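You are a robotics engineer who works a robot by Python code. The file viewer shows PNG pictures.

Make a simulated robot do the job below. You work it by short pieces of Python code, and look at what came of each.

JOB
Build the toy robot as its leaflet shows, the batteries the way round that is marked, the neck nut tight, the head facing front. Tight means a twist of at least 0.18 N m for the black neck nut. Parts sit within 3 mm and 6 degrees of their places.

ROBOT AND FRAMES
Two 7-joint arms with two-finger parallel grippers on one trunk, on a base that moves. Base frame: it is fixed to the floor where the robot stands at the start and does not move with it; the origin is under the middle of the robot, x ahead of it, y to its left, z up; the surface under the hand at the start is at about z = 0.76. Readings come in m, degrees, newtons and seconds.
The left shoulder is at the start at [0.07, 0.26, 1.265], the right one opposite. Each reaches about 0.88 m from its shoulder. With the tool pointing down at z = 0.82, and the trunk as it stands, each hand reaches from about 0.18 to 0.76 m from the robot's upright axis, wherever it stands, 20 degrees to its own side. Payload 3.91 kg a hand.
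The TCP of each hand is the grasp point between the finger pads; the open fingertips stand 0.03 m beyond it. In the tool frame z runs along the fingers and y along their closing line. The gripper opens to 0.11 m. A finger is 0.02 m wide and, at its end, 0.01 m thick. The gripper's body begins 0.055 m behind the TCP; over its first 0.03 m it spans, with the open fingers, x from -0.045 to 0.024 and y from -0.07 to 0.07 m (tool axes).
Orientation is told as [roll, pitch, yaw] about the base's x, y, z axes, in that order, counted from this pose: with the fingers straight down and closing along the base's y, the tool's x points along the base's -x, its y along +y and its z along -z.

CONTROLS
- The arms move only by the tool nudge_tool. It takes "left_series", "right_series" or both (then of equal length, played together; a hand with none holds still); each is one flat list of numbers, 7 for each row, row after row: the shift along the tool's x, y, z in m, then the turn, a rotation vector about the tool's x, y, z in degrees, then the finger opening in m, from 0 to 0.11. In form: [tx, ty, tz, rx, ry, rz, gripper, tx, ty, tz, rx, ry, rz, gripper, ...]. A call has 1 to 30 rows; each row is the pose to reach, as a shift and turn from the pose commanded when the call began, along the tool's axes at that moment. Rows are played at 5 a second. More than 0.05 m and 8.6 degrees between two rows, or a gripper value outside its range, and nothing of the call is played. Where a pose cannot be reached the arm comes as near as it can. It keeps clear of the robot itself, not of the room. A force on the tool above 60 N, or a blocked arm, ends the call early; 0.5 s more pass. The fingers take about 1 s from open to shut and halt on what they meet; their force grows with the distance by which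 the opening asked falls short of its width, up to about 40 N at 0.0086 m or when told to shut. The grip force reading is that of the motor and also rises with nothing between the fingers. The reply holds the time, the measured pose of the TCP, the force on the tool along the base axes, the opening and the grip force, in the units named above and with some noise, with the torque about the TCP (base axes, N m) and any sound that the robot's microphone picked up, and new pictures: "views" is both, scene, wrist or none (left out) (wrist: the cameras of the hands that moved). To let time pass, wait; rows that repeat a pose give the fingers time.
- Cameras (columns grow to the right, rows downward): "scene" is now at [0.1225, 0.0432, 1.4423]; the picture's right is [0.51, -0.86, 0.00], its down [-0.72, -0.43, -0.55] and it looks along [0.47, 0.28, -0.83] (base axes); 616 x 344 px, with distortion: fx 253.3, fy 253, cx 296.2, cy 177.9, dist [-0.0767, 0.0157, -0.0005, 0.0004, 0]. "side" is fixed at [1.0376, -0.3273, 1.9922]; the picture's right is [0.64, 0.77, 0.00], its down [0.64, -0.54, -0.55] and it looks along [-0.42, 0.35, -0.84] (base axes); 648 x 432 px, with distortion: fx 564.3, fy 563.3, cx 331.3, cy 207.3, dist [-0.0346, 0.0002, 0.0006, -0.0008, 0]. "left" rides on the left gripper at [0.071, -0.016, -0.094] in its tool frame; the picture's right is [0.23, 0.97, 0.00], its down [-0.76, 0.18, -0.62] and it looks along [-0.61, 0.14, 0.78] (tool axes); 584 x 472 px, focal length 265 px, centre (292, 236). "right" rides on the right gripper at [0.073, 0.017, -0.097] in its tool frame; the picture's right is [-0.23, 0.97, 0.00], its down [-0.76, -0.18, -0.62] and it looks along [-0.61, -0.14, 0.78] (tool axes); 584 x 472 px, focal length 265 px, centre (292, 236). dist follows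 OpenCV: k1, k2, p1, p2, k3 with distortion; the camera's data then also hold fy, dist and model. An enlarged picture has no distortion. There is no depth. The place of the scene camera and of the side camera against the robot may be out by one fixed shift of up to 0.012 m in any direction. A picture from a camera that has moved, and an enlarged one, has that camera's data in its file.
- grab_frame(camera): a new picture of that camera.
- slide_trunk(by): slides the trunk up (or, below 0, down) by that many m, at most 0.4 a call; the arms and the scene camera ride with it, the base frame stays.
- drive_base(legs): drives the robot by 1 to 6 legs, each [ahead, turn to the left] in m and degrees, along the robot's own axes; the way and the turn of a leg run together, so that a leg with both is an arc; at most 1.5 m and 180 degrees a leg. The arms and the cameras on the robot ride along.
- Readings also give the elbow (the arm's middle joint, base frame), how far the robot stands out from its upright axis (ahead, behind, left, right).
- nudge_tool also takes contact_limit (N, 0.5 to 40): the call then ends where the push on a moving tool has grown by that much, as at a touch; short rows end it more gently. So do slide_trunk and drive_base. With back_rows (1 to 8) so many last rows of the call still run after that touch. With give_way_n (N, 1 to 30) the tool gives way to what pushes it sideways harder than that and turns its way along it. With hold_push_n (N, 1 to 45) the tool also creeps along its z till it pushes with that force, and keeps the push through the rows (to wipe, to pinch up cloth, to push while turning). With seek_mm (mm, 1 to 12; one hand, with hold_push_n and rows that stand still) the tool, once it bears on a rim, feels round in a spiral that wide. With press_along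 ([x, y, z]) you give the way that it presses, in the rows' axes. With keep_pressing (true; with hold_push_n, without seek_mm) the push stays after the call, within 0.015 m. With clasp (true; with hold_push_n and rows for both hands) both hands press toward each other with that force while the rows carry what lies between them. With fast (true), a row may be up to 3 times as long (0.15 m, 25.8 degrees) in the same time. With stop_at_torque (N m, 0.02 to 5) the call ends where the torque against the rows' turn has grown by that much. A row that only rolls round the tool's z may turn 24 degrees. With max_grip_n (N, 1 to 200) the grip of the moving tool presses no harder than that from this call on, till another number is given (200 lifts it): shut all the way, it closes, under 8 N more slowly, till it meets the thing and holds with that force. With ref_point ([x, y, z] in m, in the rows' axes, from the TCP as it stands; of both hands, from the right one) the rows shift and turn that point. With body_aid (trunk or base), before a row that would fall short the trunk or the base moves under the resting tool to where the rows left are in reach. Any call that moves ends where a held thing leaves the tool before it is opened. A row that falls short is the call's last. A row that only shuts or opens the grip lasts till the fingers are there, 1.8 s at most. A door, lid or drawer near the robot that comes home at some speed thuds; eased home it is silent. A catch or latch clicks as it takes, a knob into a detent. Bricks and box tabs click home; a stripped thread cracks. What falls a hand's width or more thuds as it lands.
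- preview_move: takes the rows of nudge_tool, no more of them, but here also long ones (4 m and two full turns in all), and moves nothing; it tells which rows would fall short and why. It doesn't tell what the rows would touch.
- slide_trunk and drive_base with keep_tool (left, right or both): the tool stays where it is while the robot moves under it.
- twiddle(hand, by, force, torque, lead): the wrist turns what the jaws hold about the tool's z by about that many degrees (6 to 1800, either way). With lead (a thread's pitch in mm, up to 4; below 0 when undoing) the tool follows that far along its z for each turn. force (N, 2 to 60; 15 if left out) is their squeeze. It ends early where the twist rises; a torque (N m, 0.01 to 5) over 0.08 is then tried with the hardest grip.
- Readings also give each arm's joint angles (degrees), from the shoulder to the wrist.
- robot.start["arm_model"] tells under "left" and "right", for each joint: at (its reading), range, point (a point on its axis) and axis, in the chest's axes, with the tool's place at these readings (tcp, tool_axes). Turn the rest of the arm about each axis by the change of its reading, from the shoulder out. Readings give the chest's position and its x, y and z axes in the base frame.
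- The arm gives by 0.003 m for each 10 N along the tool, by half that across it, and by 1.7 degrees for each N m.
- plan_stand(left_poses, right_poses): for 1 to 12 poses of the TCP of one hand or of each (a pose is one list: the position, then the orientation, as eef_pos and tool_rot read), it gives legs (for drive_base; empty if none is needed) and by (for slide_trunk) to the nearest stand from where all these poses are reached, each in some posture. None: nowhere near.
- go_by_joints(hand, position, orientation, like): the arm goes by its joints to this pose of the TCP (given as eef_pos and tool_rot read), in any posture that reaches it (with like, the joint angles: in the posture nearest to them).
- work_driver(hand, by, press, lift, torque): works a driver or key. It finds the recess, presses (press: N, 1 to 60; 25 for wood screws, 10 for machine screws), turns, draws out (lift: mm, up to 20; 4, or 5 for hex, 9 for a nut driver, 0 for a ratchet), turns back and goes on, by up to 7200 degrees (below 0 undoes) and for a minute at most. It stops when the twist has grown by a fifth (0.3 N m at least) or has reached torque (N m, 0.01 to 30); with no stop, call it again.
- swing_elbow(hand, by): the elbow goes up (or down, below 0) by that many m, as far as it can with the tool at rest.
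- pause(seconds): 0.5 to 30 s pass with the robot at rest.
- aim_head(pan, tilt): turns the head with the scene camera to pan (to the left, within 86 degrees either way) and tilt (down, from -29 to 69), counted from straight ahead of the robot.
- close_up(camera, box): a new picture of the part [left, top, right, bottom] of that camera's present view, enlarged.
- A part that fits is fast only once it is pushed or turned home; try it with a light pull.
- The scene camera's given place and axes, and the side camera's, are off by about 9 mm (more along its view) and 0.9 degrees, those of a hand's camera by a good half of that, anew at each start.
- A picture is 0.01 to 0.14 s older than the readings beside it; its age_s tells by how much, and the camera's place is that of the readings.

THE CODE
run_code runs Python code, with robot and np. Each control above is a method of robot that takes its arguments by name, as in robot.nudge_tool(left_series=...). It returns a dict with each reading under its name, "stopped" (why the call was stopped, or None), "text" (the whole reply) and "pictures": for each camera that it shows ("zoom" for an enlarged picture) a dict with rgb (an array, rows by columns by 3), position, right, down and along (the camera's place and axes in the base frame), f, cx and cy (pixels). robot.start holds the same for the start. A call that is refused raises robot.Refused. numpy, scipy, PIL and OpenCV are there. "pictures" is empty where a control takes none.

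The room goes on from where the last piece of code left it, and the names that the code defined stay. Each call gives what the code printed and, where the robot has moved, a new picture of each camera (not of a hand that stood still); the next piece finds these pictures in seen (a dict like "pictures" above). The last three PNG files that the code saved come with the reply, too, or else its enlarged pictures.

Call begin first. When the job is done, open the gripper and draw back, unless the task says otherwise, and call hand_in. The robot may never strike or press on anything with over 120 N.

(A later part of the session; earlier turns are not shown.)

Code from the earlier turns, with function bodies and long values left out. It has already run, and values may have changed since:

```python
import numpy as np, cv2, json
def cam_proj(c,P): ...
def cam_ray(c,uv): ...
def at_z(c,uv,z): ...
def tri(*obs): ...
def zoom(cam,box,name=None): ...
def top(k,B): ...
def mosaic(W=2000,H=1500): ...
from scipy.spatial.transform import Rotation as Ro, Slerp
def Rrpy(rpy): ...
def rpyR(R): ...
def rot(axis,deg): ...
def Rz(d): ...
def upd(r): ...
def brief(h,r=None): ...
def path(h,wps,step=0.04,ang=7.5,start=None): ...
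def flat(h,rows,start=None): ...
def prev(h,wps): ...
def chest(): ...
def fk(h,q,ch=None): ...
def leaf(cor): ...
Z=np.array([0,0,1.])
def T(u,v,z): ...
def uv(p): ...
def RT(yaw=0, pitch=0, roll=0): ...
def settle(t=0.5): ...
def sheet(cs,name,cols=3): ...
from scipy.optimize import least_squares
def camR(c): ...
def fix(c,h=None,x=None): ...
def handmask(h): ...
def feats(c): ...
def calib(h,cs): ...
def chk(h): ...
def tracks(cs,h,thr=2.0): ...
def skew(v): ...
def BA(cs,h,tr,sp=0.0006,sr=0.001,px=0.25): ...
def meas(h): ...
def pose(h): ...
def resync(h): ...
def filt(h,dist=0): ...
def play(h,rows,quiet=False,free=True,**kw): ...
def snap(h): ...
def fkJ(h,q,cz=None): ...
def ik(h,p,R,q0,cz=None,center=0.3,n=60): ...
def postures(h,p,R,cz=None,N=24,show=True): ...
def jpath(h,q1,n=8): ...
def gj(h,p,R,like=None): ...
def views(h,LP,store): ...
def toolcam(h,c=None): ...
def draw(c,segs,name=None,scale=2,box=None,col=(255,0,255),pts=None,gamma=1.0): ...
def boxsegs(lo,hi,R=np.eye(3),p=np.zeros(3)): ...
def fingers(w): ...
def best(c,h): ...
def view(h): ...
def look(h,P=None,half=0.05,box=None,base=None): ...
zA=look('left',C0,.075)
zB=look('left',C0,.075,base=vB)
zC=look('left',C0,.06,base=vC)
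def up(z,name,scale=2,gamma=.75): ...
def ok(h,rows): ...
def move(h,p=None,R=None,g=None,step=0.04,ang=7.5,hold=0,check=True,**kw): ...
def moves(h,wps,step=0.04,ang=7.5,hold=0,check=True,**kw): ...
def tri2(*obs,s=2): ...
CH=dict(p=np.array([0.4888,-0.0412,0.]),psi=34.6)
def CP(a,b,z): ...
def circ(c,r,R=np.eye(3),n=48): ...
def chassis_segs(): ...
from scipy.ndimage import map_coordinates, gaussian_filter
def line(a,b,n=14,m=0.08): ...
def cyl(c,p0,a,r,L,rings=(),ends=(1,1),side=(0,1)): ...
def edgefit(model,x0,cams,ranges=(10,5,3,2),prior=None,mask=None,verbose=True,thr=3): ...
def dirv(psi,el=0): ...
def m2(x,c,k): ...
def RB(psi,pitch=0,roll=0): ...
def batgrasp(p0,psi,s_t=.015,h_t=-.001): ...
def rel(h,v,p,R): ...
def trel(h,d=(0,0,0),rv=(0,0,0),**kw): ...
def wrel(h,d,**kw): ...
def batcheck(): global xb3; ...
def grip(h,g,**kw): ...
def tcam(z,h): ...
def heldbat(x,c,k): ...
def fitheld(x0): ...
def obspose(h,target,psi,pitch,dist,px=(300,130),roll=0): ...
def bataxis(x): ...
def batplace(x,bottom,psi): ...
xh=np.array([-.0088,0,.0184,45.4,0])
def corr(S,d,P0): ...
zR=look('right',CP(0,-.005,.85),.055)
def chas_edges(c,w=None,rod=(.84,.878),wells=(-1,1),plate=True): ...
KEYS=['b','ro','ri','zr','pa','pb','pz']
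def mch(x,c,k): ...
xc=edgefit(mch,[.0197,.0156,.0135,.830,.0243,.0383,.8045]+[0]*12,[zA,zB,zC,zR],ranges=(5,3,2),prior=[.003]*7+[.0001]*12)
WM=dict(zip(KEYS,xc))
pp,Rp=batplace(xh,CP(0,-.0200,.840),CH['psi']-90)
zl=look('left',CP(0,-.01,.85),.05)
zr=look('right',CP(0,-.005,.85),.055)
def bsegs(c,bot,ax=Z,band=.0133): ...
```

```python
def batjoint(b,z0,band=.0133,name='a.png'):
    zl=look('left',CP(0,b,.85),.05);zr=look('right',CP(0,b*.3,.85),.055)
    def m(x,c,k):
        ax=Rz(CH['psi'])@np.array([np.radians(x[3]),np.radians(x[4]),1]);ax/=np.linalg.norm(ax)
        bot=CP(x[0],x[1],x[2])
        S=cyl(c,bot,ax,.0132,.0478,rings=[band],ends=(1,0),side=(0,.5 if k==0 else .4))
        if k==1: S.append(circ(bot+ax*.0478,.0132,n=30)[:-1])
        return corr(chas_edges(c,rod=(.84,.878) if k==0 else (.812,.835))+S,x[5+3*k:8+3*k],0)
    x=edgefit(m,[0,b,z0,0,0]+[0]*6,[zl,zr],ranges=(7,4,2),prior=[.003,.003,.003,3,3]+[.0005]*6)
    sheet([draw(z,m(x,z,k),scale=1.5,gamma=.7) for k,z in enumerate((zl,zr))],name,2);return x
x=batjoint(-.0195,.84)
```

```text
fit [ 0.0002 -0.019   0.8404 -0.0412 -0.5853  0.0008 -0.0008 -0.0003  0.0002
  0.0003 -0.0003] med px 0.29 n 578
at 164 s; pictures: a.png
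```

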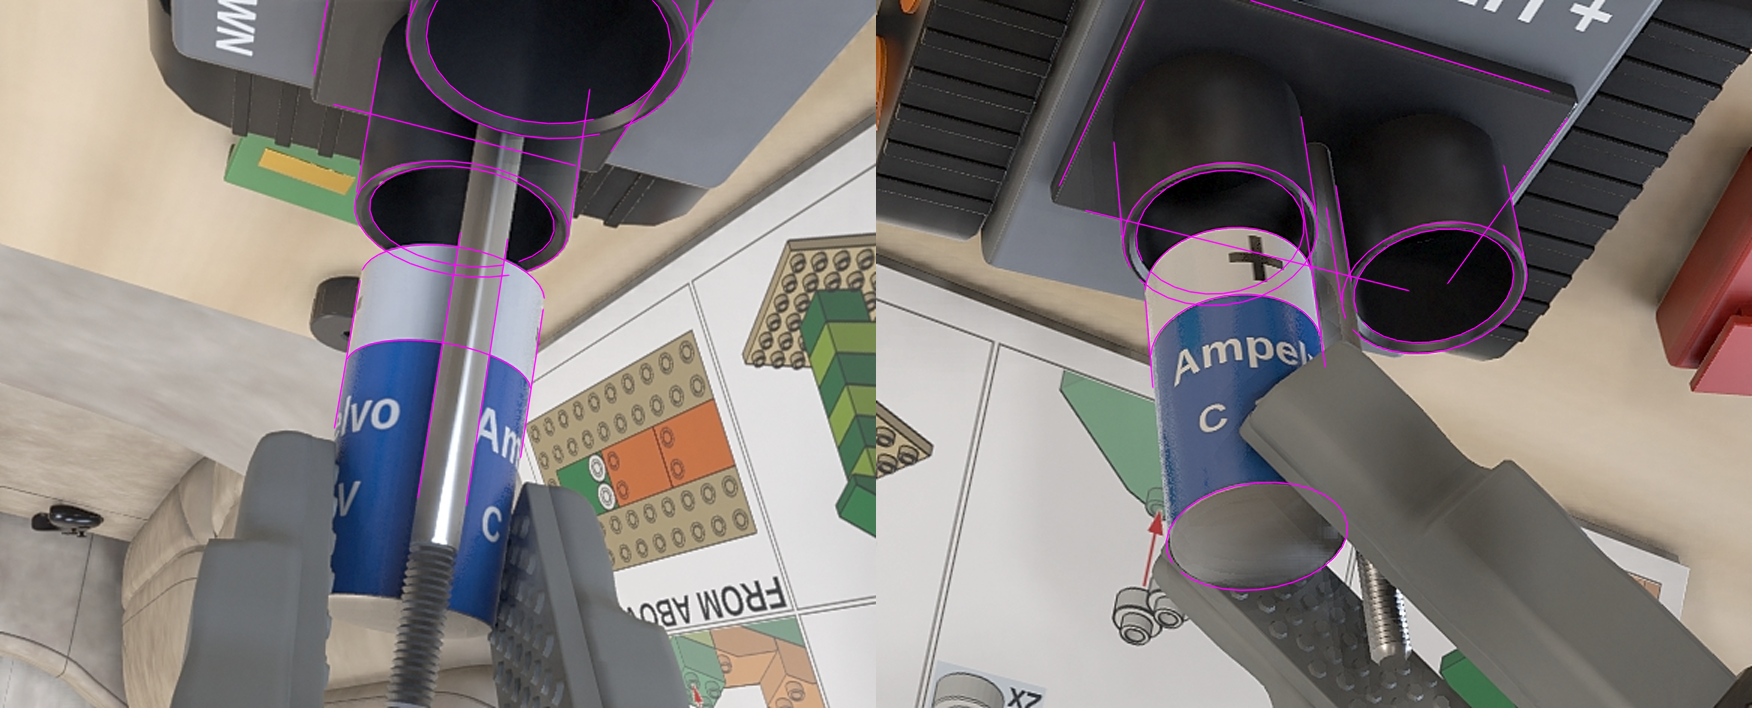

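```python
def adjust(h,P,d,rv,**kw):
    """turn by rv (deg, chassis axes) about world point P, shift by d (chassis axes)"""
    C=Rz(CH['psi']);D=Ro.from_rotvec(C@np.radians(rv)).as_matrix();p,R=pose(h)
    return move(h,np.array(P)+D@(p-P)+C@np.array(d,float),D@R,**kw)
adjust('left',CP(*x[:3]),(-x[0],-.0195-x[1],.833-x[2]),(x[4],-x[3],0),step=.004,check=False,quiet=True);settle()
x=batjoint(-.0195,.833)
if abs(x[0])<.0012 and abs(x[1]+.0195)<.0012:
    adjust('left',CP(*x[:3]),(-x[0],-.0195-x[1],0),(0,0,0),check=False,quiet=True)
    r=wrel('left',(0,0,-.023),step=.002,contact_limit=4,check=False,free=False);settle();brief('left')
    sheet([look('left',CP(0,-.02,.84),.05),look('right',CP(0,-.005,.84),.055)],'b.png',2)
```

```text
fit [ 0.0008 -0.0198  0.8327 -0.2041  0.041   0.0005 -0.0006  0.0001  0.0002
  0.0003 -0.0004] med px 0.31 n 573
left [0.4884, -0.0409, 0.8644] [0.4, -45.3, -56.0] F [1.3, 0.1, 0.1] M [0.0, -0.01, -0.01] w 0.0246 gf 31.2 j [51.8, 11.8, -102.8, 84.5, -16.9, -17.9, 57.8] stop None ["left joints allow a turn about the tool's z of: [260.0, -170.0]"]
left [0.4884, -0.0408, 0.8643] [0.4, -45.3, -56.0] F [0.28, -0.76, -0.63] M [-0.02, -0.02, 0.04] w 0.0246 gf 30.9 j [51.8, 11.8, -102.8, 84.4, -16.9, -17.8, 57.8] stop None []
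at 168 s; pictures: scene, left, side, a.png, b.png
```

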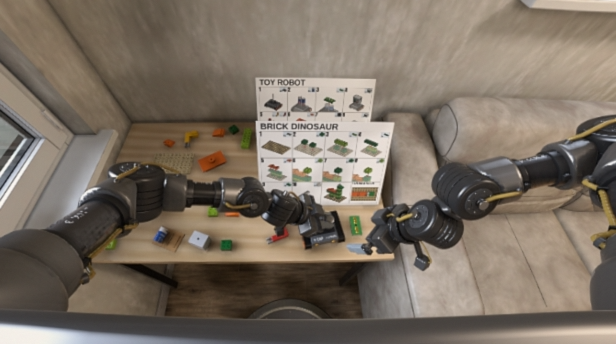

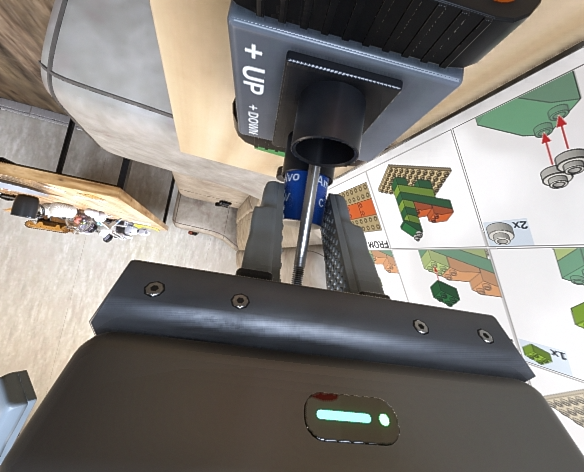

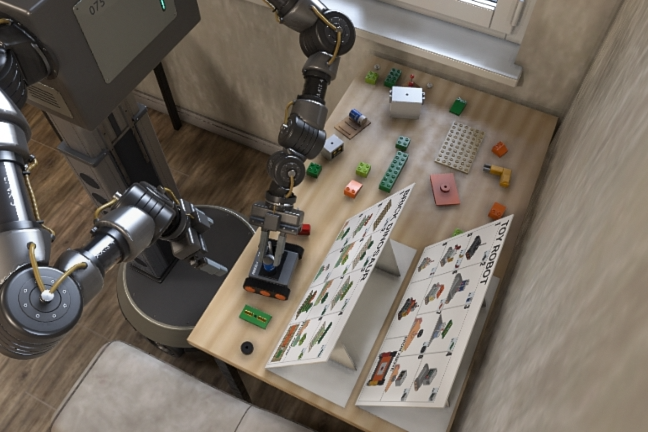

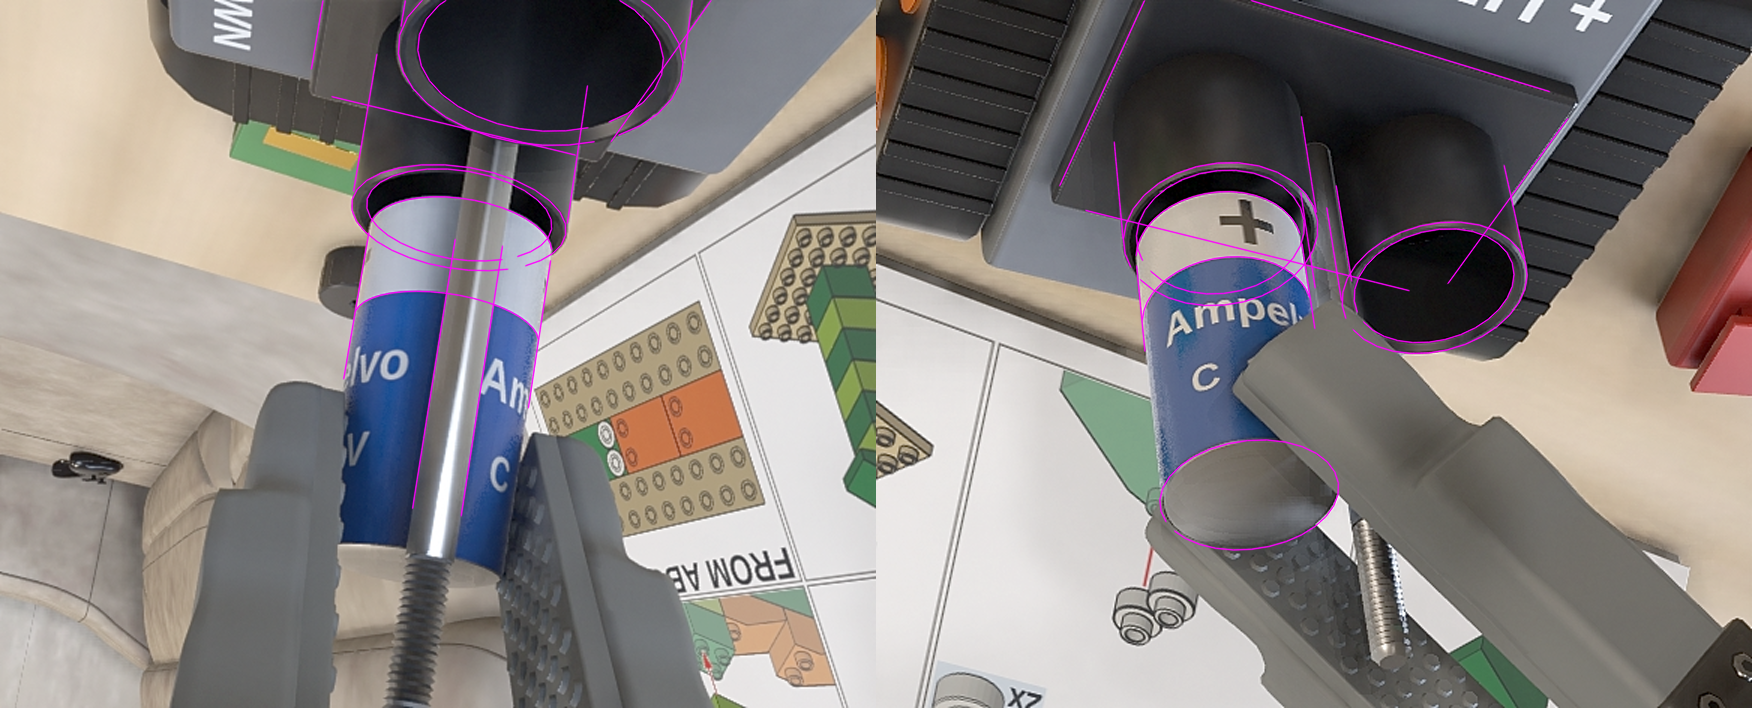

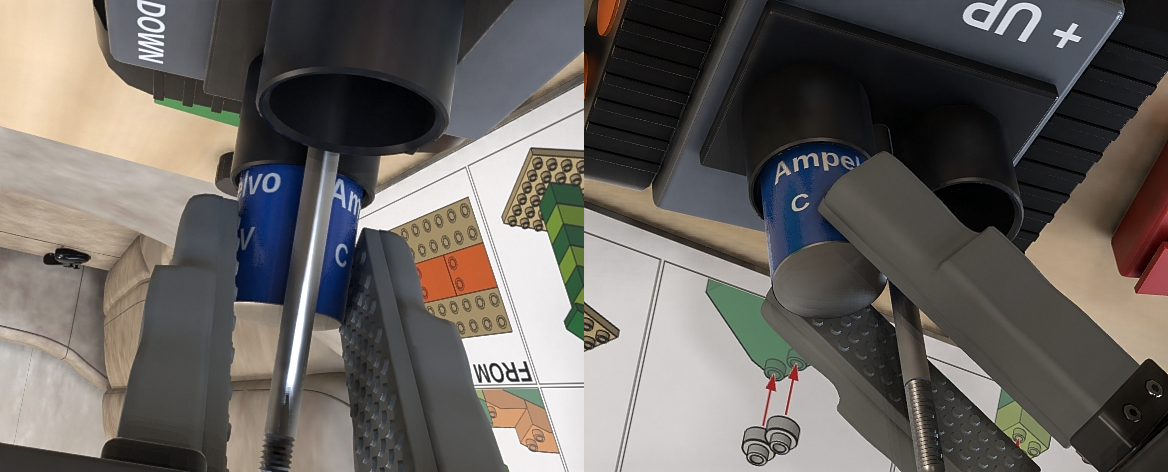

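```python
r=wrel('left',(0,0,-.0045),step=.001,contact_limit=2.5,check=False,free=False);settle();brief('left')
grip('left',.040,quiet=True);settle();brief('left')
p,R=pose('left')
moves('left',[(p+[0,0,.085],R)],step=.01,contact_limit=5,check=False);settle()
zr=look('right',CP(0,-.005,.84),.055)
def mb(x,c,k):
    ax=Rz(CH['psi'])@np.array([np.radians(x[3]),np.radians(x[4]),1]);bot=CP(x[0],x[1],x[2])
    return corr(chas_edges(c,wells=(1,))+cyl(c,bot,ax,.0132,.0478,ends=(0,2),side=(.6,1)),x[5:8],0)
x=edgefit(mb,[0,-.0195,.807,0,0,0,0,0],[zr],prior=[.0002,.0002,.005,1,1,.0005,.0005,.0005]);draw(zr,mb(x,zr,0),'a.png',gamma=.7);
```

```text
left [0.4888, -0.0418, 0.8616] [0.3, -45.3, -55.9] F [-0.6, -1.2, 1.0] M [-0.01, 0.0, -0.01] w 0.0246 gf 31.3 j [51.5, 11.6, -102.8, 83.7, -16.7, -17.5, 57.4] stop stopped in row 5 (left hand): the force on the tool changed by as much as was asked; the commanded pose now lies on the row's line, as far along as the tool got ["left joints allow a turn about the tool's z of: [260.0, -170.0]", "stopped in row 5 (left hand): the force on the tool changed by as much as was asked; the commanded pose now lies on the row's line, as far along as the tool got"]
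left [0.4889, -0.0418, 0.8616] [0.3, -45.4, -56.0] F [0.29, -0.11, 0.6] M [0.0, 0.0, 0.01] w 0.0246 gf 30.7 j [51.5, 11.6, -102.8, 83.7, -16.7, -17.5, 57.4] stop None []
left [0.4889, -0.042, 0.8614] [0.3, -45.3, -55.5] F [0.07, -0.1, 0.06] M [0.0, -0.01, -0.01] w 0.0395 gf 0.0 j [51.3, 11.6, -102.7, 83.9, -16.5, -18.0, 57.6] stop None []
left [0.489, -0.0418, 0.9459] [0.3, -45.3, -55.4] F [-0.4, -1.4, 0.3] M [-0.02, -0.02, -0.02] w 0.0395 gf 0.0 j [58.7, 14.4, -98.9, 98.0, -25.8, -25.1, 68.1] stop None ["left joints allow a turn about the tool's z of: [260.0, -140.0]"]
fit [ 0.0089 -0.0135  0.7993 -1.3919 -2.0967  0.0001 -0.     -0.0001] med px 0.27 n 242
at 176 s; pictures: scene, left, side, a.png
```

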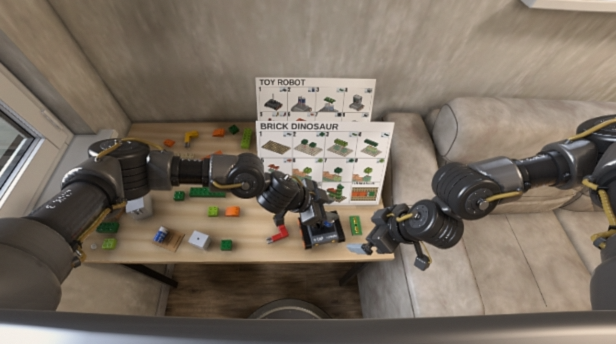

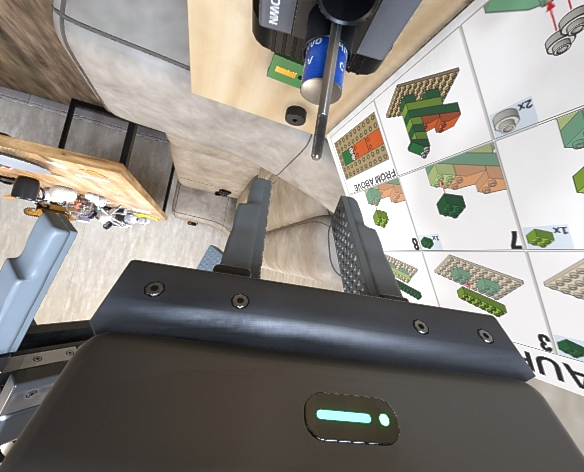

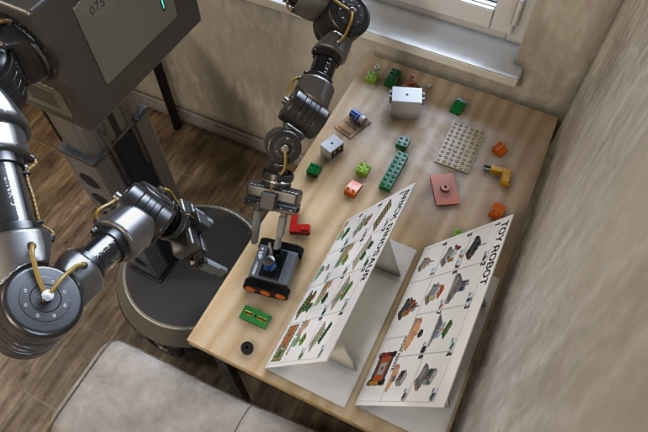

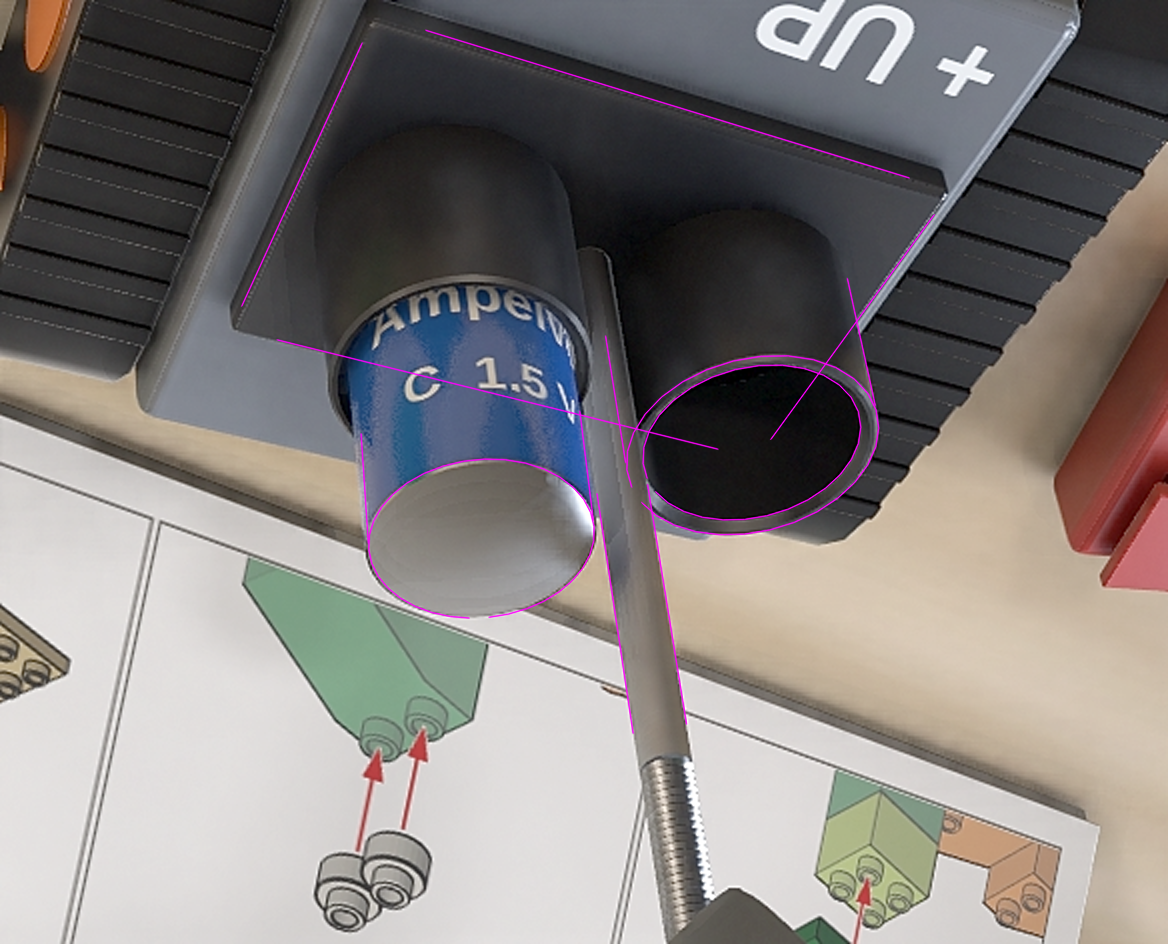

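```python
def edgefit(model,x0,cams,ranges=(10,5,3,2),prior=None,mask=None,verbose=True,thr=3):
    x=np.array(x0,float);x00=x.copy();ims=[gaussian_filter((255*(c['rgb']/255.)**.7),(0.9,0.9,0)) for c in cams]
    for rg in ranges:
        obs=[]
        for k,(c,im) in enumerate(zip(cams,ims)):
            S=model(x,c,k);Q=[cam_proj(c,s_) for s_ in S];Tn=np.concatenate([np.gradient(q,axis=0) for q in Q]);q=np.concatenate(Q)
            Tn/=np.linalg.norm(Tn,axis=1,keepdims=True)+1e-9;N=np.c_[-Tn[:,1],Tn[:,0]];ts=np.arange(-rg-1,rg+1.01,.25);prof=0
            for dt in(-1.5,0,1.5):
                sp=q[:,None]+N[:,None]*ts[None,:,None]+Tn[:,None]*dt-.5
                prof=prof+np.stack([map_coordinates(im[...,ch],[sp[...,1],sp[...,0]],order=1,mode='nearest') for ch in range(3)],-1)/3
            g=np.linalg.norm(prof[:,8:]-prof[:,:-8],axis=2)/2;tt=ts[4:-4];j=np.argmax(g*np.exp(-.5*(tt/rg/1.2)**2),1)
            gm=g[np.arange(len(g)),j];H,W_=im.shape[:2]
            good=(gm>thr)&(j>0)&(j<len(tt)-1)&(q[:,0]>3)&(q[:,0]<W_-3)&(q[:,1]>3)&(q[:,1]<H-3)
            if mask is not None: good&=mask(k,q,np.concatenate(S))
            obs.append((q+N*tt[j][:,None],N,good))
        fs=max(rg/4,.6)
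        def data(x): return np.concatenate([((cam_proj(c,np.concatenate(model(x,c,k)))-q)*N).sum(1)[gd] for k,(c,(q,N,gd)) in enumerate(zip(cams,obs))])
        def res(x):
            e=data(x);e=np.sign(e)*fs*np.sqrt(np.log1p((e/fs)**2))
            return e if prior is None else np.r_[e,(x-x00)/np.array(prior)*1.0]
        o=least_squares(res,x,x_scale='jac',max_nfev=30);x=o.x
    e=data(x)
    if verbose: print('fit',x,'med px',round(float(np.median(np.abs(e))),2),'n',len(e))
    return x
p0=np.array([.2354,.4267,.7765]);mid=p0+dirv(5)*.024
pv=mid+[0,0,.03-.0065];Rv=RB(5,0)
moves('left',[(pose('left')[0]+[0,0,.04],None),(T(.41,-.08,1.0),RB(-55,-35)),(T(.41,.15,.97),RB(-20,0)),(pv+[0,0,.1],Rv),(pv+[0,0,.04],Rv)],step=.03,ang=6);settle()
def m1(x,c,k): return cyl(c,x[:3],dirv(x[3]),.0132,.0478,rings=[.0345],ends=(2,1))
def fit1(x0,name='a.png'):
    v=view('left');z=look('left',x0[:3]+dirv(x0[3])*.024,.045,base=v)
    x=edgefit(m1,x0,[z],ranges=(14,7,3,2),prior=[.002,.002,.0005,2]);draw(z,m1(x,z,0),name,scale=1.5);return x,v
x,v=fit1(np.r_[p0,5])
```

```text
left [0.2592, 0.4282, 0.8417] [0.1, 0.2, 4.9] F [-0.2, 0.1, -0.3] M [0.0, 0.0, 0.05] w 0.0395 gf 0.0 j [63.8, 55.8, -110.5, 93.9, -48.4, -17.0, 106.6] stop None ["left joints allow a turn about the tool's z of: [290.0, -70.0]"]
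fit [0.2362 0.4256 0.7761 4.9929] med px 0.24 n 115
at 182 s; pictures: scene, left, side, a.png
```

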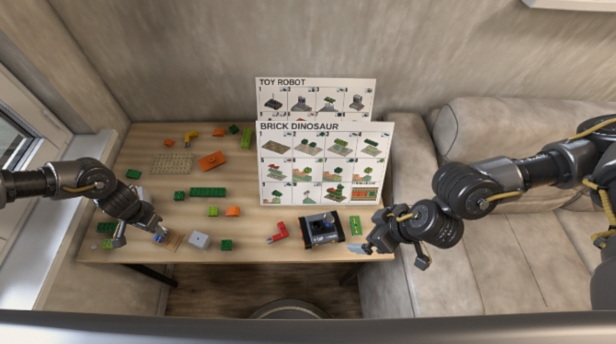

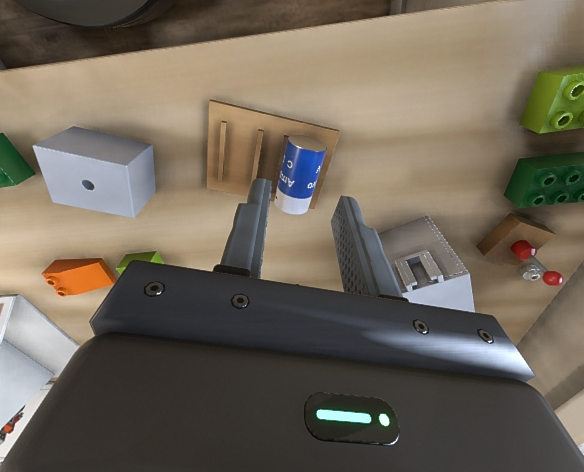

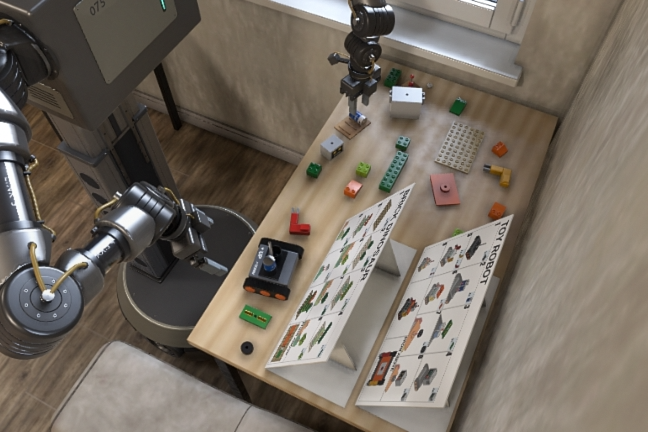

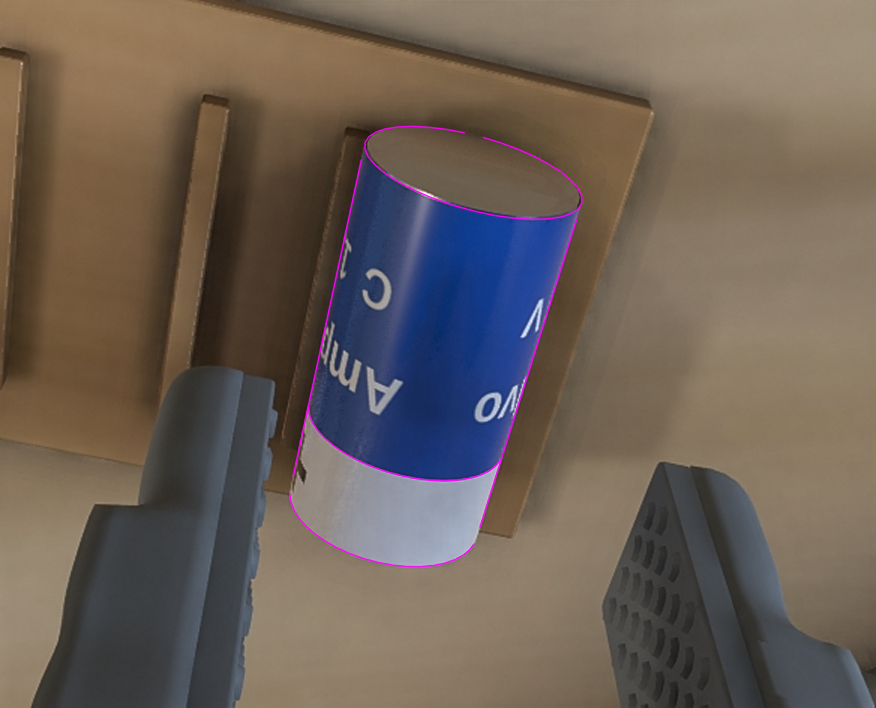

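```python
mid=x[:3]+dirv(x[3])*.024
p,R=rel('left',v,mid+[0,0,.0240],RB(x[3],0))
move('left',p,R,step=.006,contact_limit=4,quiet=True);settle()
x,v=fit1(x);pt,Rt=v['tool'];d=Rt.T@(x[:3]+dirv(x[3])*.024-pt);print(d)
trel('left',(0,d[1],0),check=False,quiet=True)
grip('left',0.0,max_grip_n=30)
pk=pose('left')
wrel('left',(0,0,.07),step=.012,check=False,quiet=True)
p,R=pose('left');move('left',p,Rz(-90)@R,quiet=True,ang=7);p,R=pose('left');move('left',p,Rz(-90)@R,ang=7);settle()
v=view('left');z=look('left',mid+[0,0,.0],.07,base=v);up(z,'b.png',1.5);
```

```text
fit [0.2362 0.4271 0.7771 5.1168] med px 0.27 n 111
[0.0001 0.0012 0.022 ]
left [0.259, 0.4288, 0.7996] [0.1, 0.1, 4.9] F [0.01, 0.14, 0.29] M [-0.01, 0.0, -0.01] w 0.0249 gf 26.9 j [59.3, 51.6, -112.1, 85.9, -42.3, -15.5, 103.5] stop None ["left joints allow a turn about the tool's z of: [290.0, -80.0]"]
left [0.2596, 0.4295, 0.8696] [0.0, -0.1, -175.0] F [-0.2, -0.5, -0.6] M [-0.01, 0.0, 0.03] w 0.0249 gf 27.4 j [74.7, 55.1, -123.9, 98.3, -44.7, -14.5, -67.9] stop None ["left joints allow a turn about the tool's z of: [110.0, -250.0]"]
at 195 s; pictures: scene, left, side, a.png, b.png
```

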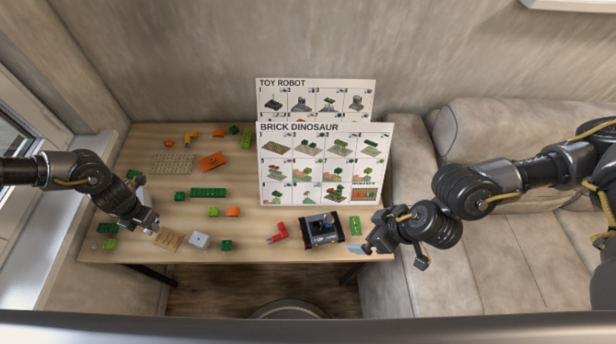

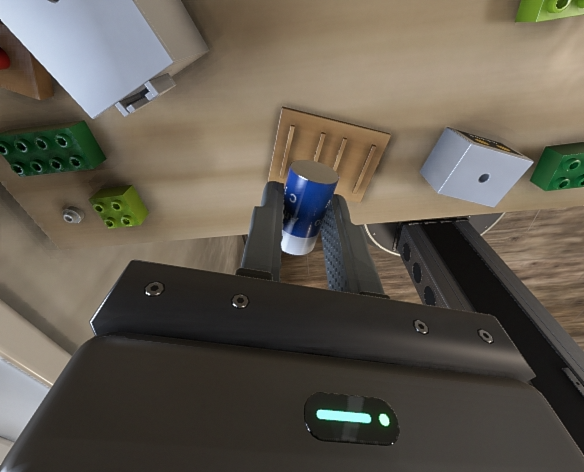

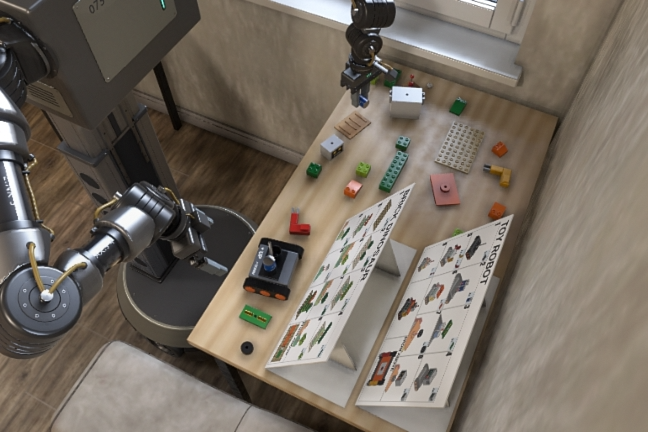

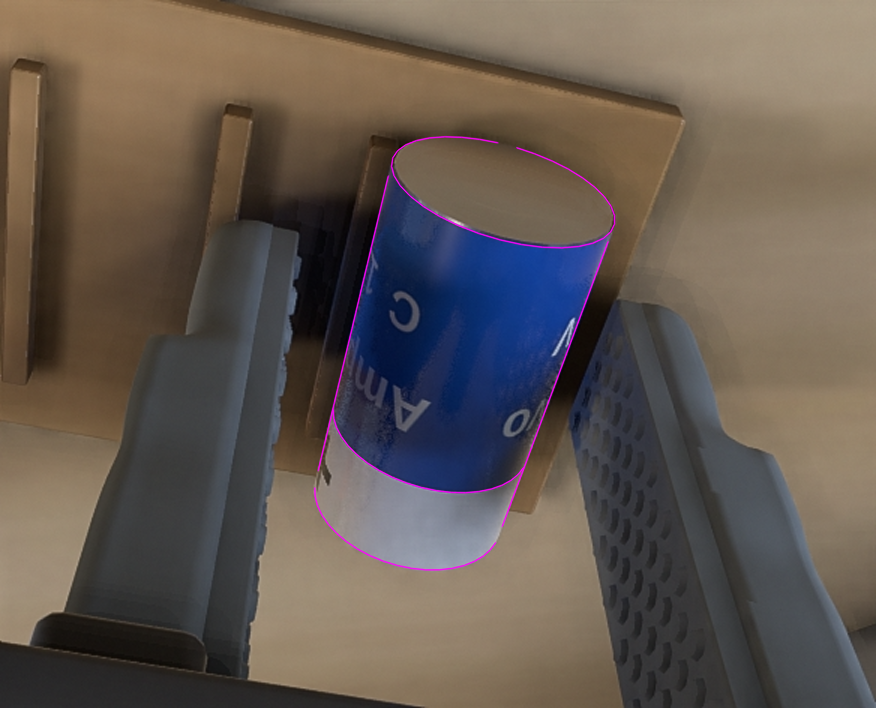

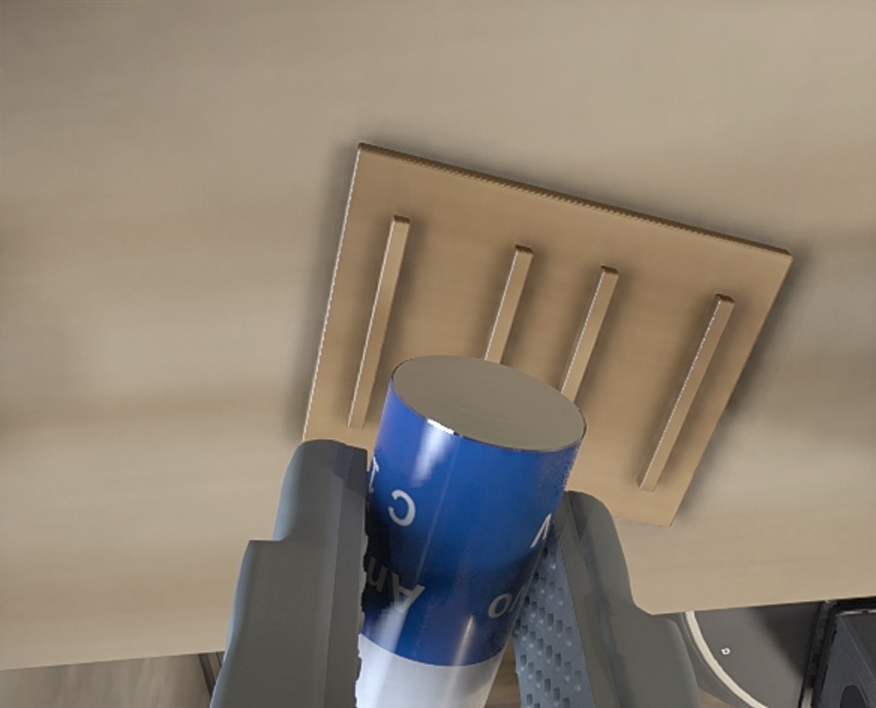

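```python
p,R=pose('left')
move('left',pk[0]+[0,0,.006],R,step=.008,contact_limit=4,quiet=True,check=False)
move('left',pk[0]+[0,0,-.002],R,step=.001,contact_limit=2.5,check=False,free=False)
grip('left',.036,quiet=True);settle()
wrel('left',(0,0,.05),step=.01,check=False,quiet=True)
p0=np.array([.2356,.4272,.7765])
pg,Rg=batgrasp(p0,5)
move('left',pg+[0,0,.045],Rg,step=.02,ang=6);settle()
def m1(x,c,k): return cyl(c,x[:3],dirv(x[3]),.0132,.0478,rings=[.0133],ends=(2,1))
x,v=fit1(np.r_[p0,5])
```

```text
left [0.2608, 0.4279, 0.7996] [0.3, -0.1, -174.9] F [-0.2, -0.8, -0.3] M [0.01, -0.01, 0.0] w 0.0249 gf 27.0 j [64.6, 50.0, -121.7, 86.7, -37.7, -13.3, -72.6] stop stopped in row 8 (left hand): the force on the tool changed by as much as was asked; the commanded pose now lies on the row's line, as far along as the tool got ["left joints allow a turn about the tool's z of: [110.0, -270.0]", "stopped in row 8 (left hand): the force on the tool changed by as much as was asked; the commanded pose now lies on the row's line, as far along as the tool got"]
left [0.2301, 0.4259, 0.8405] [0.0, 45.1, -174.8] F [0.1, 0.2, 0.9] M [0.02, 0.02, 0.0] w 0.0357 gf 0.1 j [41.5, 67.2, -122.8, 99.2, 36.3, -17.8, -109.1] stop None ["left joints allow a turn about the tool's z of: [60.0, -290.0]"]
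fit [0.2377 0.4256 0.7769 6.4923] med px 0.62 n 80
at 206 s; pictures: scene, left, side, a.png
```

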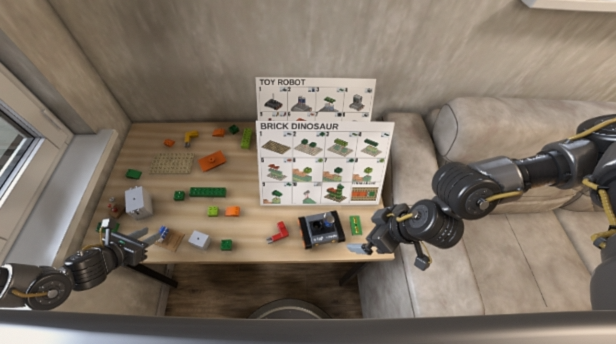

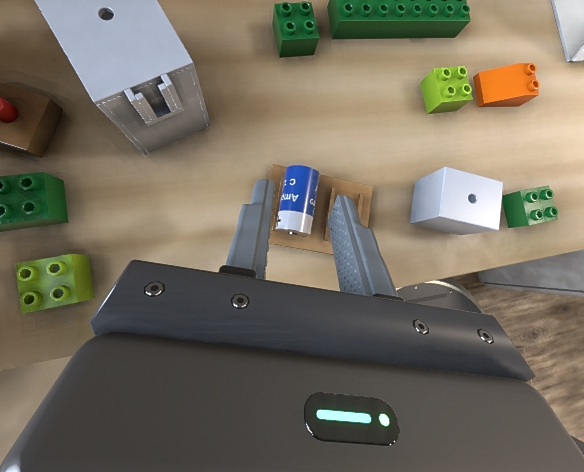

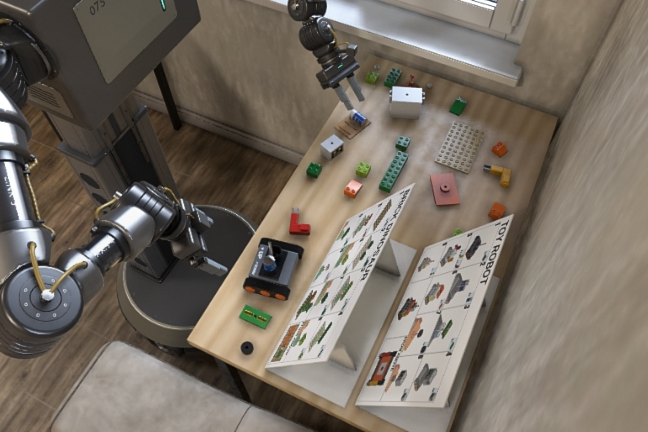

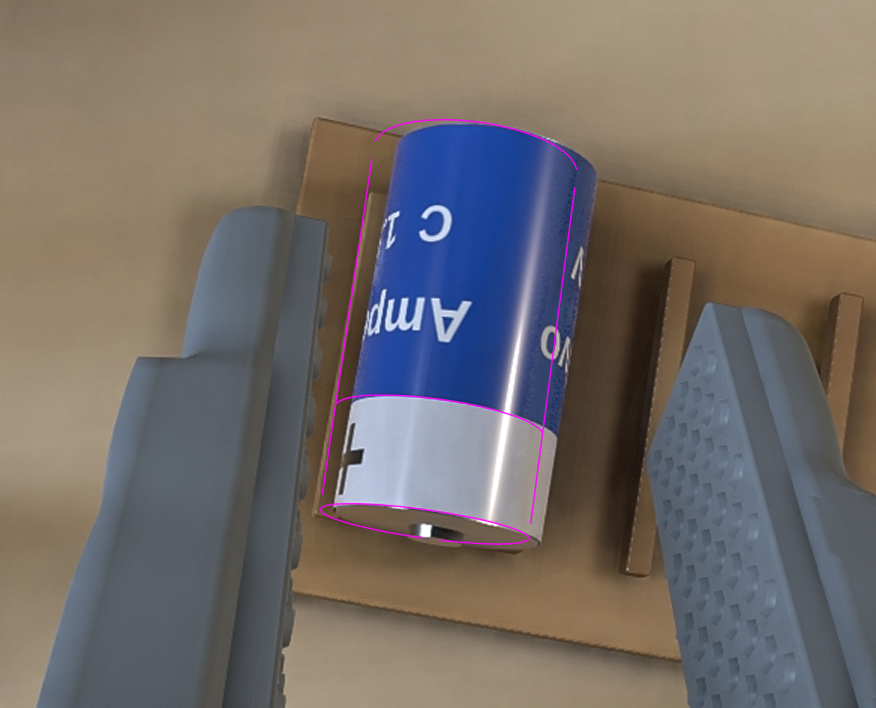

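```python
x,v=fit1(np.array([.2378,.4238,.7765,5]))
pg,Rg=batgrasp(np.array([x[0],x[1],.7765]),x[3])
p,R=rel('left',v,pg,Rg)
move('left',p,R,step=.006,contact_limit=4);settle()
x,v=fit1(x,'b.png');pt,Rt=v['tool'];d=Rt.T@(x[:3]-pt);print(d,Rt.T@dirv(x[3]))
```

```text
fit [0.2378 0.4239 0.7767 4.9683] med px 0.26 n 114
left [0.2309, 0.4235, 0.798] [0.1, 45.1, -174.7] F [-0.6, 0.2, -0.5] M [0.02, 0.0, 0.01] w 0.0357 gf 0.0 j [36.5, 61.2, -121.6, 89.8, 38.9, -16.0, -106.1] stop None ["left joints allow a turn about the tool's z of: [70.0, -290.0]"]
fit [0.2379 0.4243 0.7772 4.9137] med px 0.27 n 115
[-0.0095 -0.      0.0191] [0.7067 0.0036 0.7075]
at 209 s; pictures: scene, left, side, a.png, b.png
```

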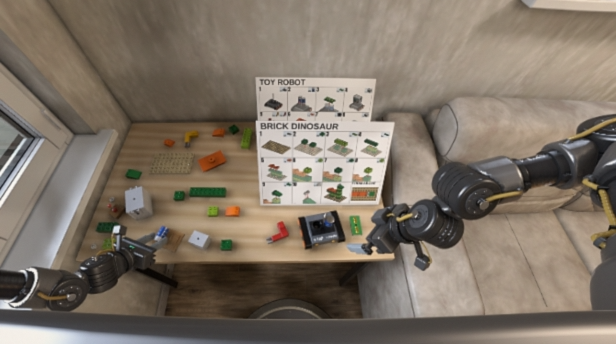

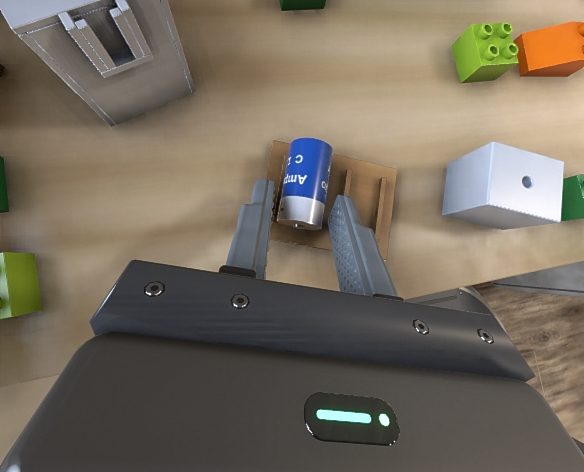

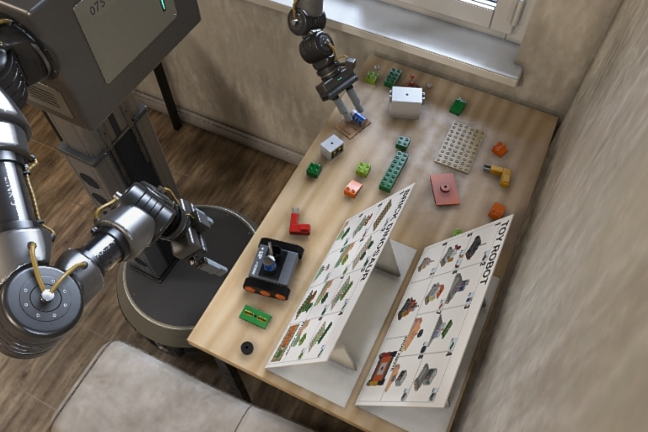

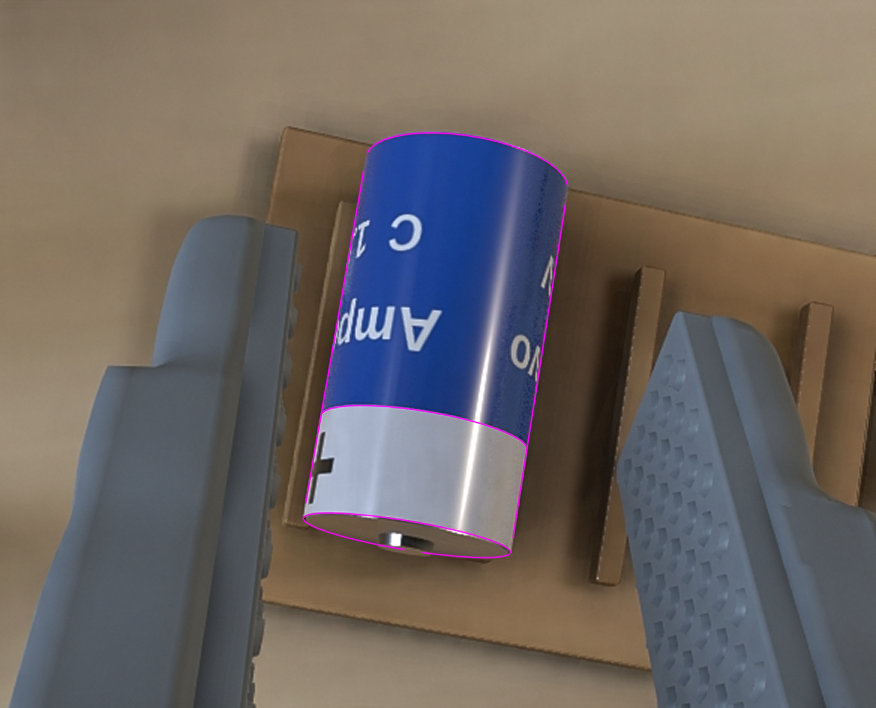

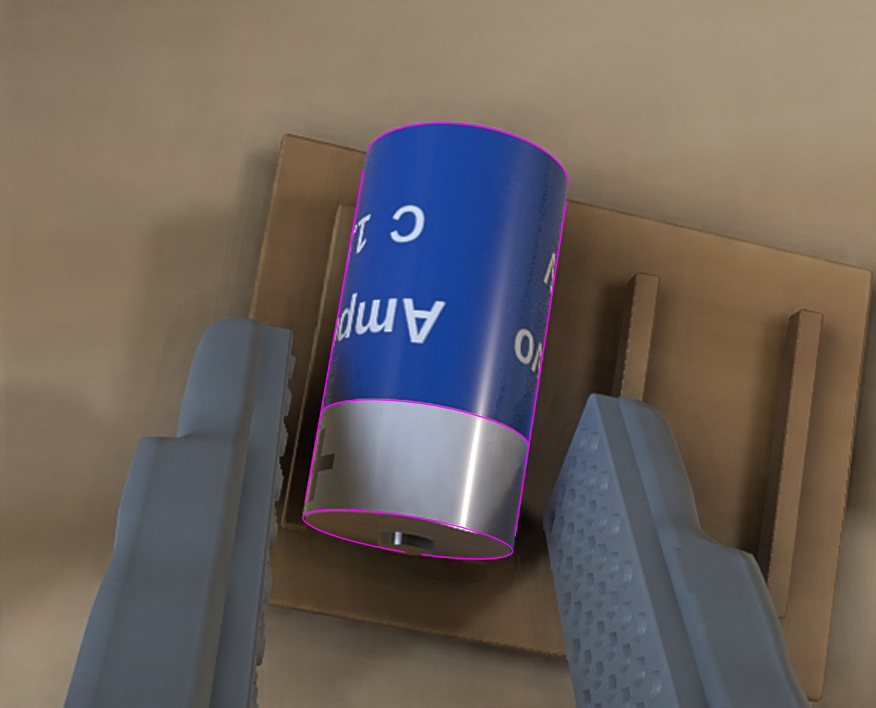

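```python
grip('left',0.0,max_grip_n=35)
wrel('left',(0,0,.03),step=.008,check=False,quiet=True);wrel('left',(0,0,.07),step=.02,quiet=True)
xh=np.array([-.0090,0,.0186,45.2,0])
pp,Rp=batplace(xh,CP(0,.0205,.87),CH['psi']-90)
moves('left',[(T(.40,.20,.96),RB(-150,20)),(T(.40,.05,.98),RB(-90,-20)),(T(.41,-.10,.96),Rp)],step=.03,ang=6,quiet=True)
move('left',pp+Rz(CH['psi'])@np.array([0,.015,0]),Rp,step=.02,quiet=True)
pp,Rp=batplace(xh,CP(0,.0200,.84),CH['psi']-90)
move('left',pp,Rp,step=.006,contact_limit=3);settle()
x=batjoint(.0195,.84,band=.0345)
```

```text
left [0.2312, 0.4237, 0.7977] [0.1, 45.0, -175.4] F [-0.01, -0.06, 0.44] M [0.04, -0.04, -0.02] w 0.0249 gf 30.7 j [36.7, 61.2, -121.6, 89.6, 38.6, -15.4, -106.2] stop None ["left joints allow a turn about the tool's z of: [70.0, -290.0]"]
left [0.4662, -0.009, 0.8941] [0.1, -45.0, -55.5] F [-1.6, 0.7, -1.2] M [0.01, 0.02, 0.01] w 0.0247 gf 31.2 j [52.9, 19.0, -100.0, 95.2, -20.5, -21.5, 59.1] stop None ["left joints allow a turn about the tool's z of: [250.0, -160.0]"]
fit [-0.0003  0.02    0.8395 -0.0494  0.1702  0.001  -0.0007  0.0002 -0.0001
 -0.0003 -0.    ] med px 0.39 n 527
at 222 s; pictures: scene, left, side, a.png
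```

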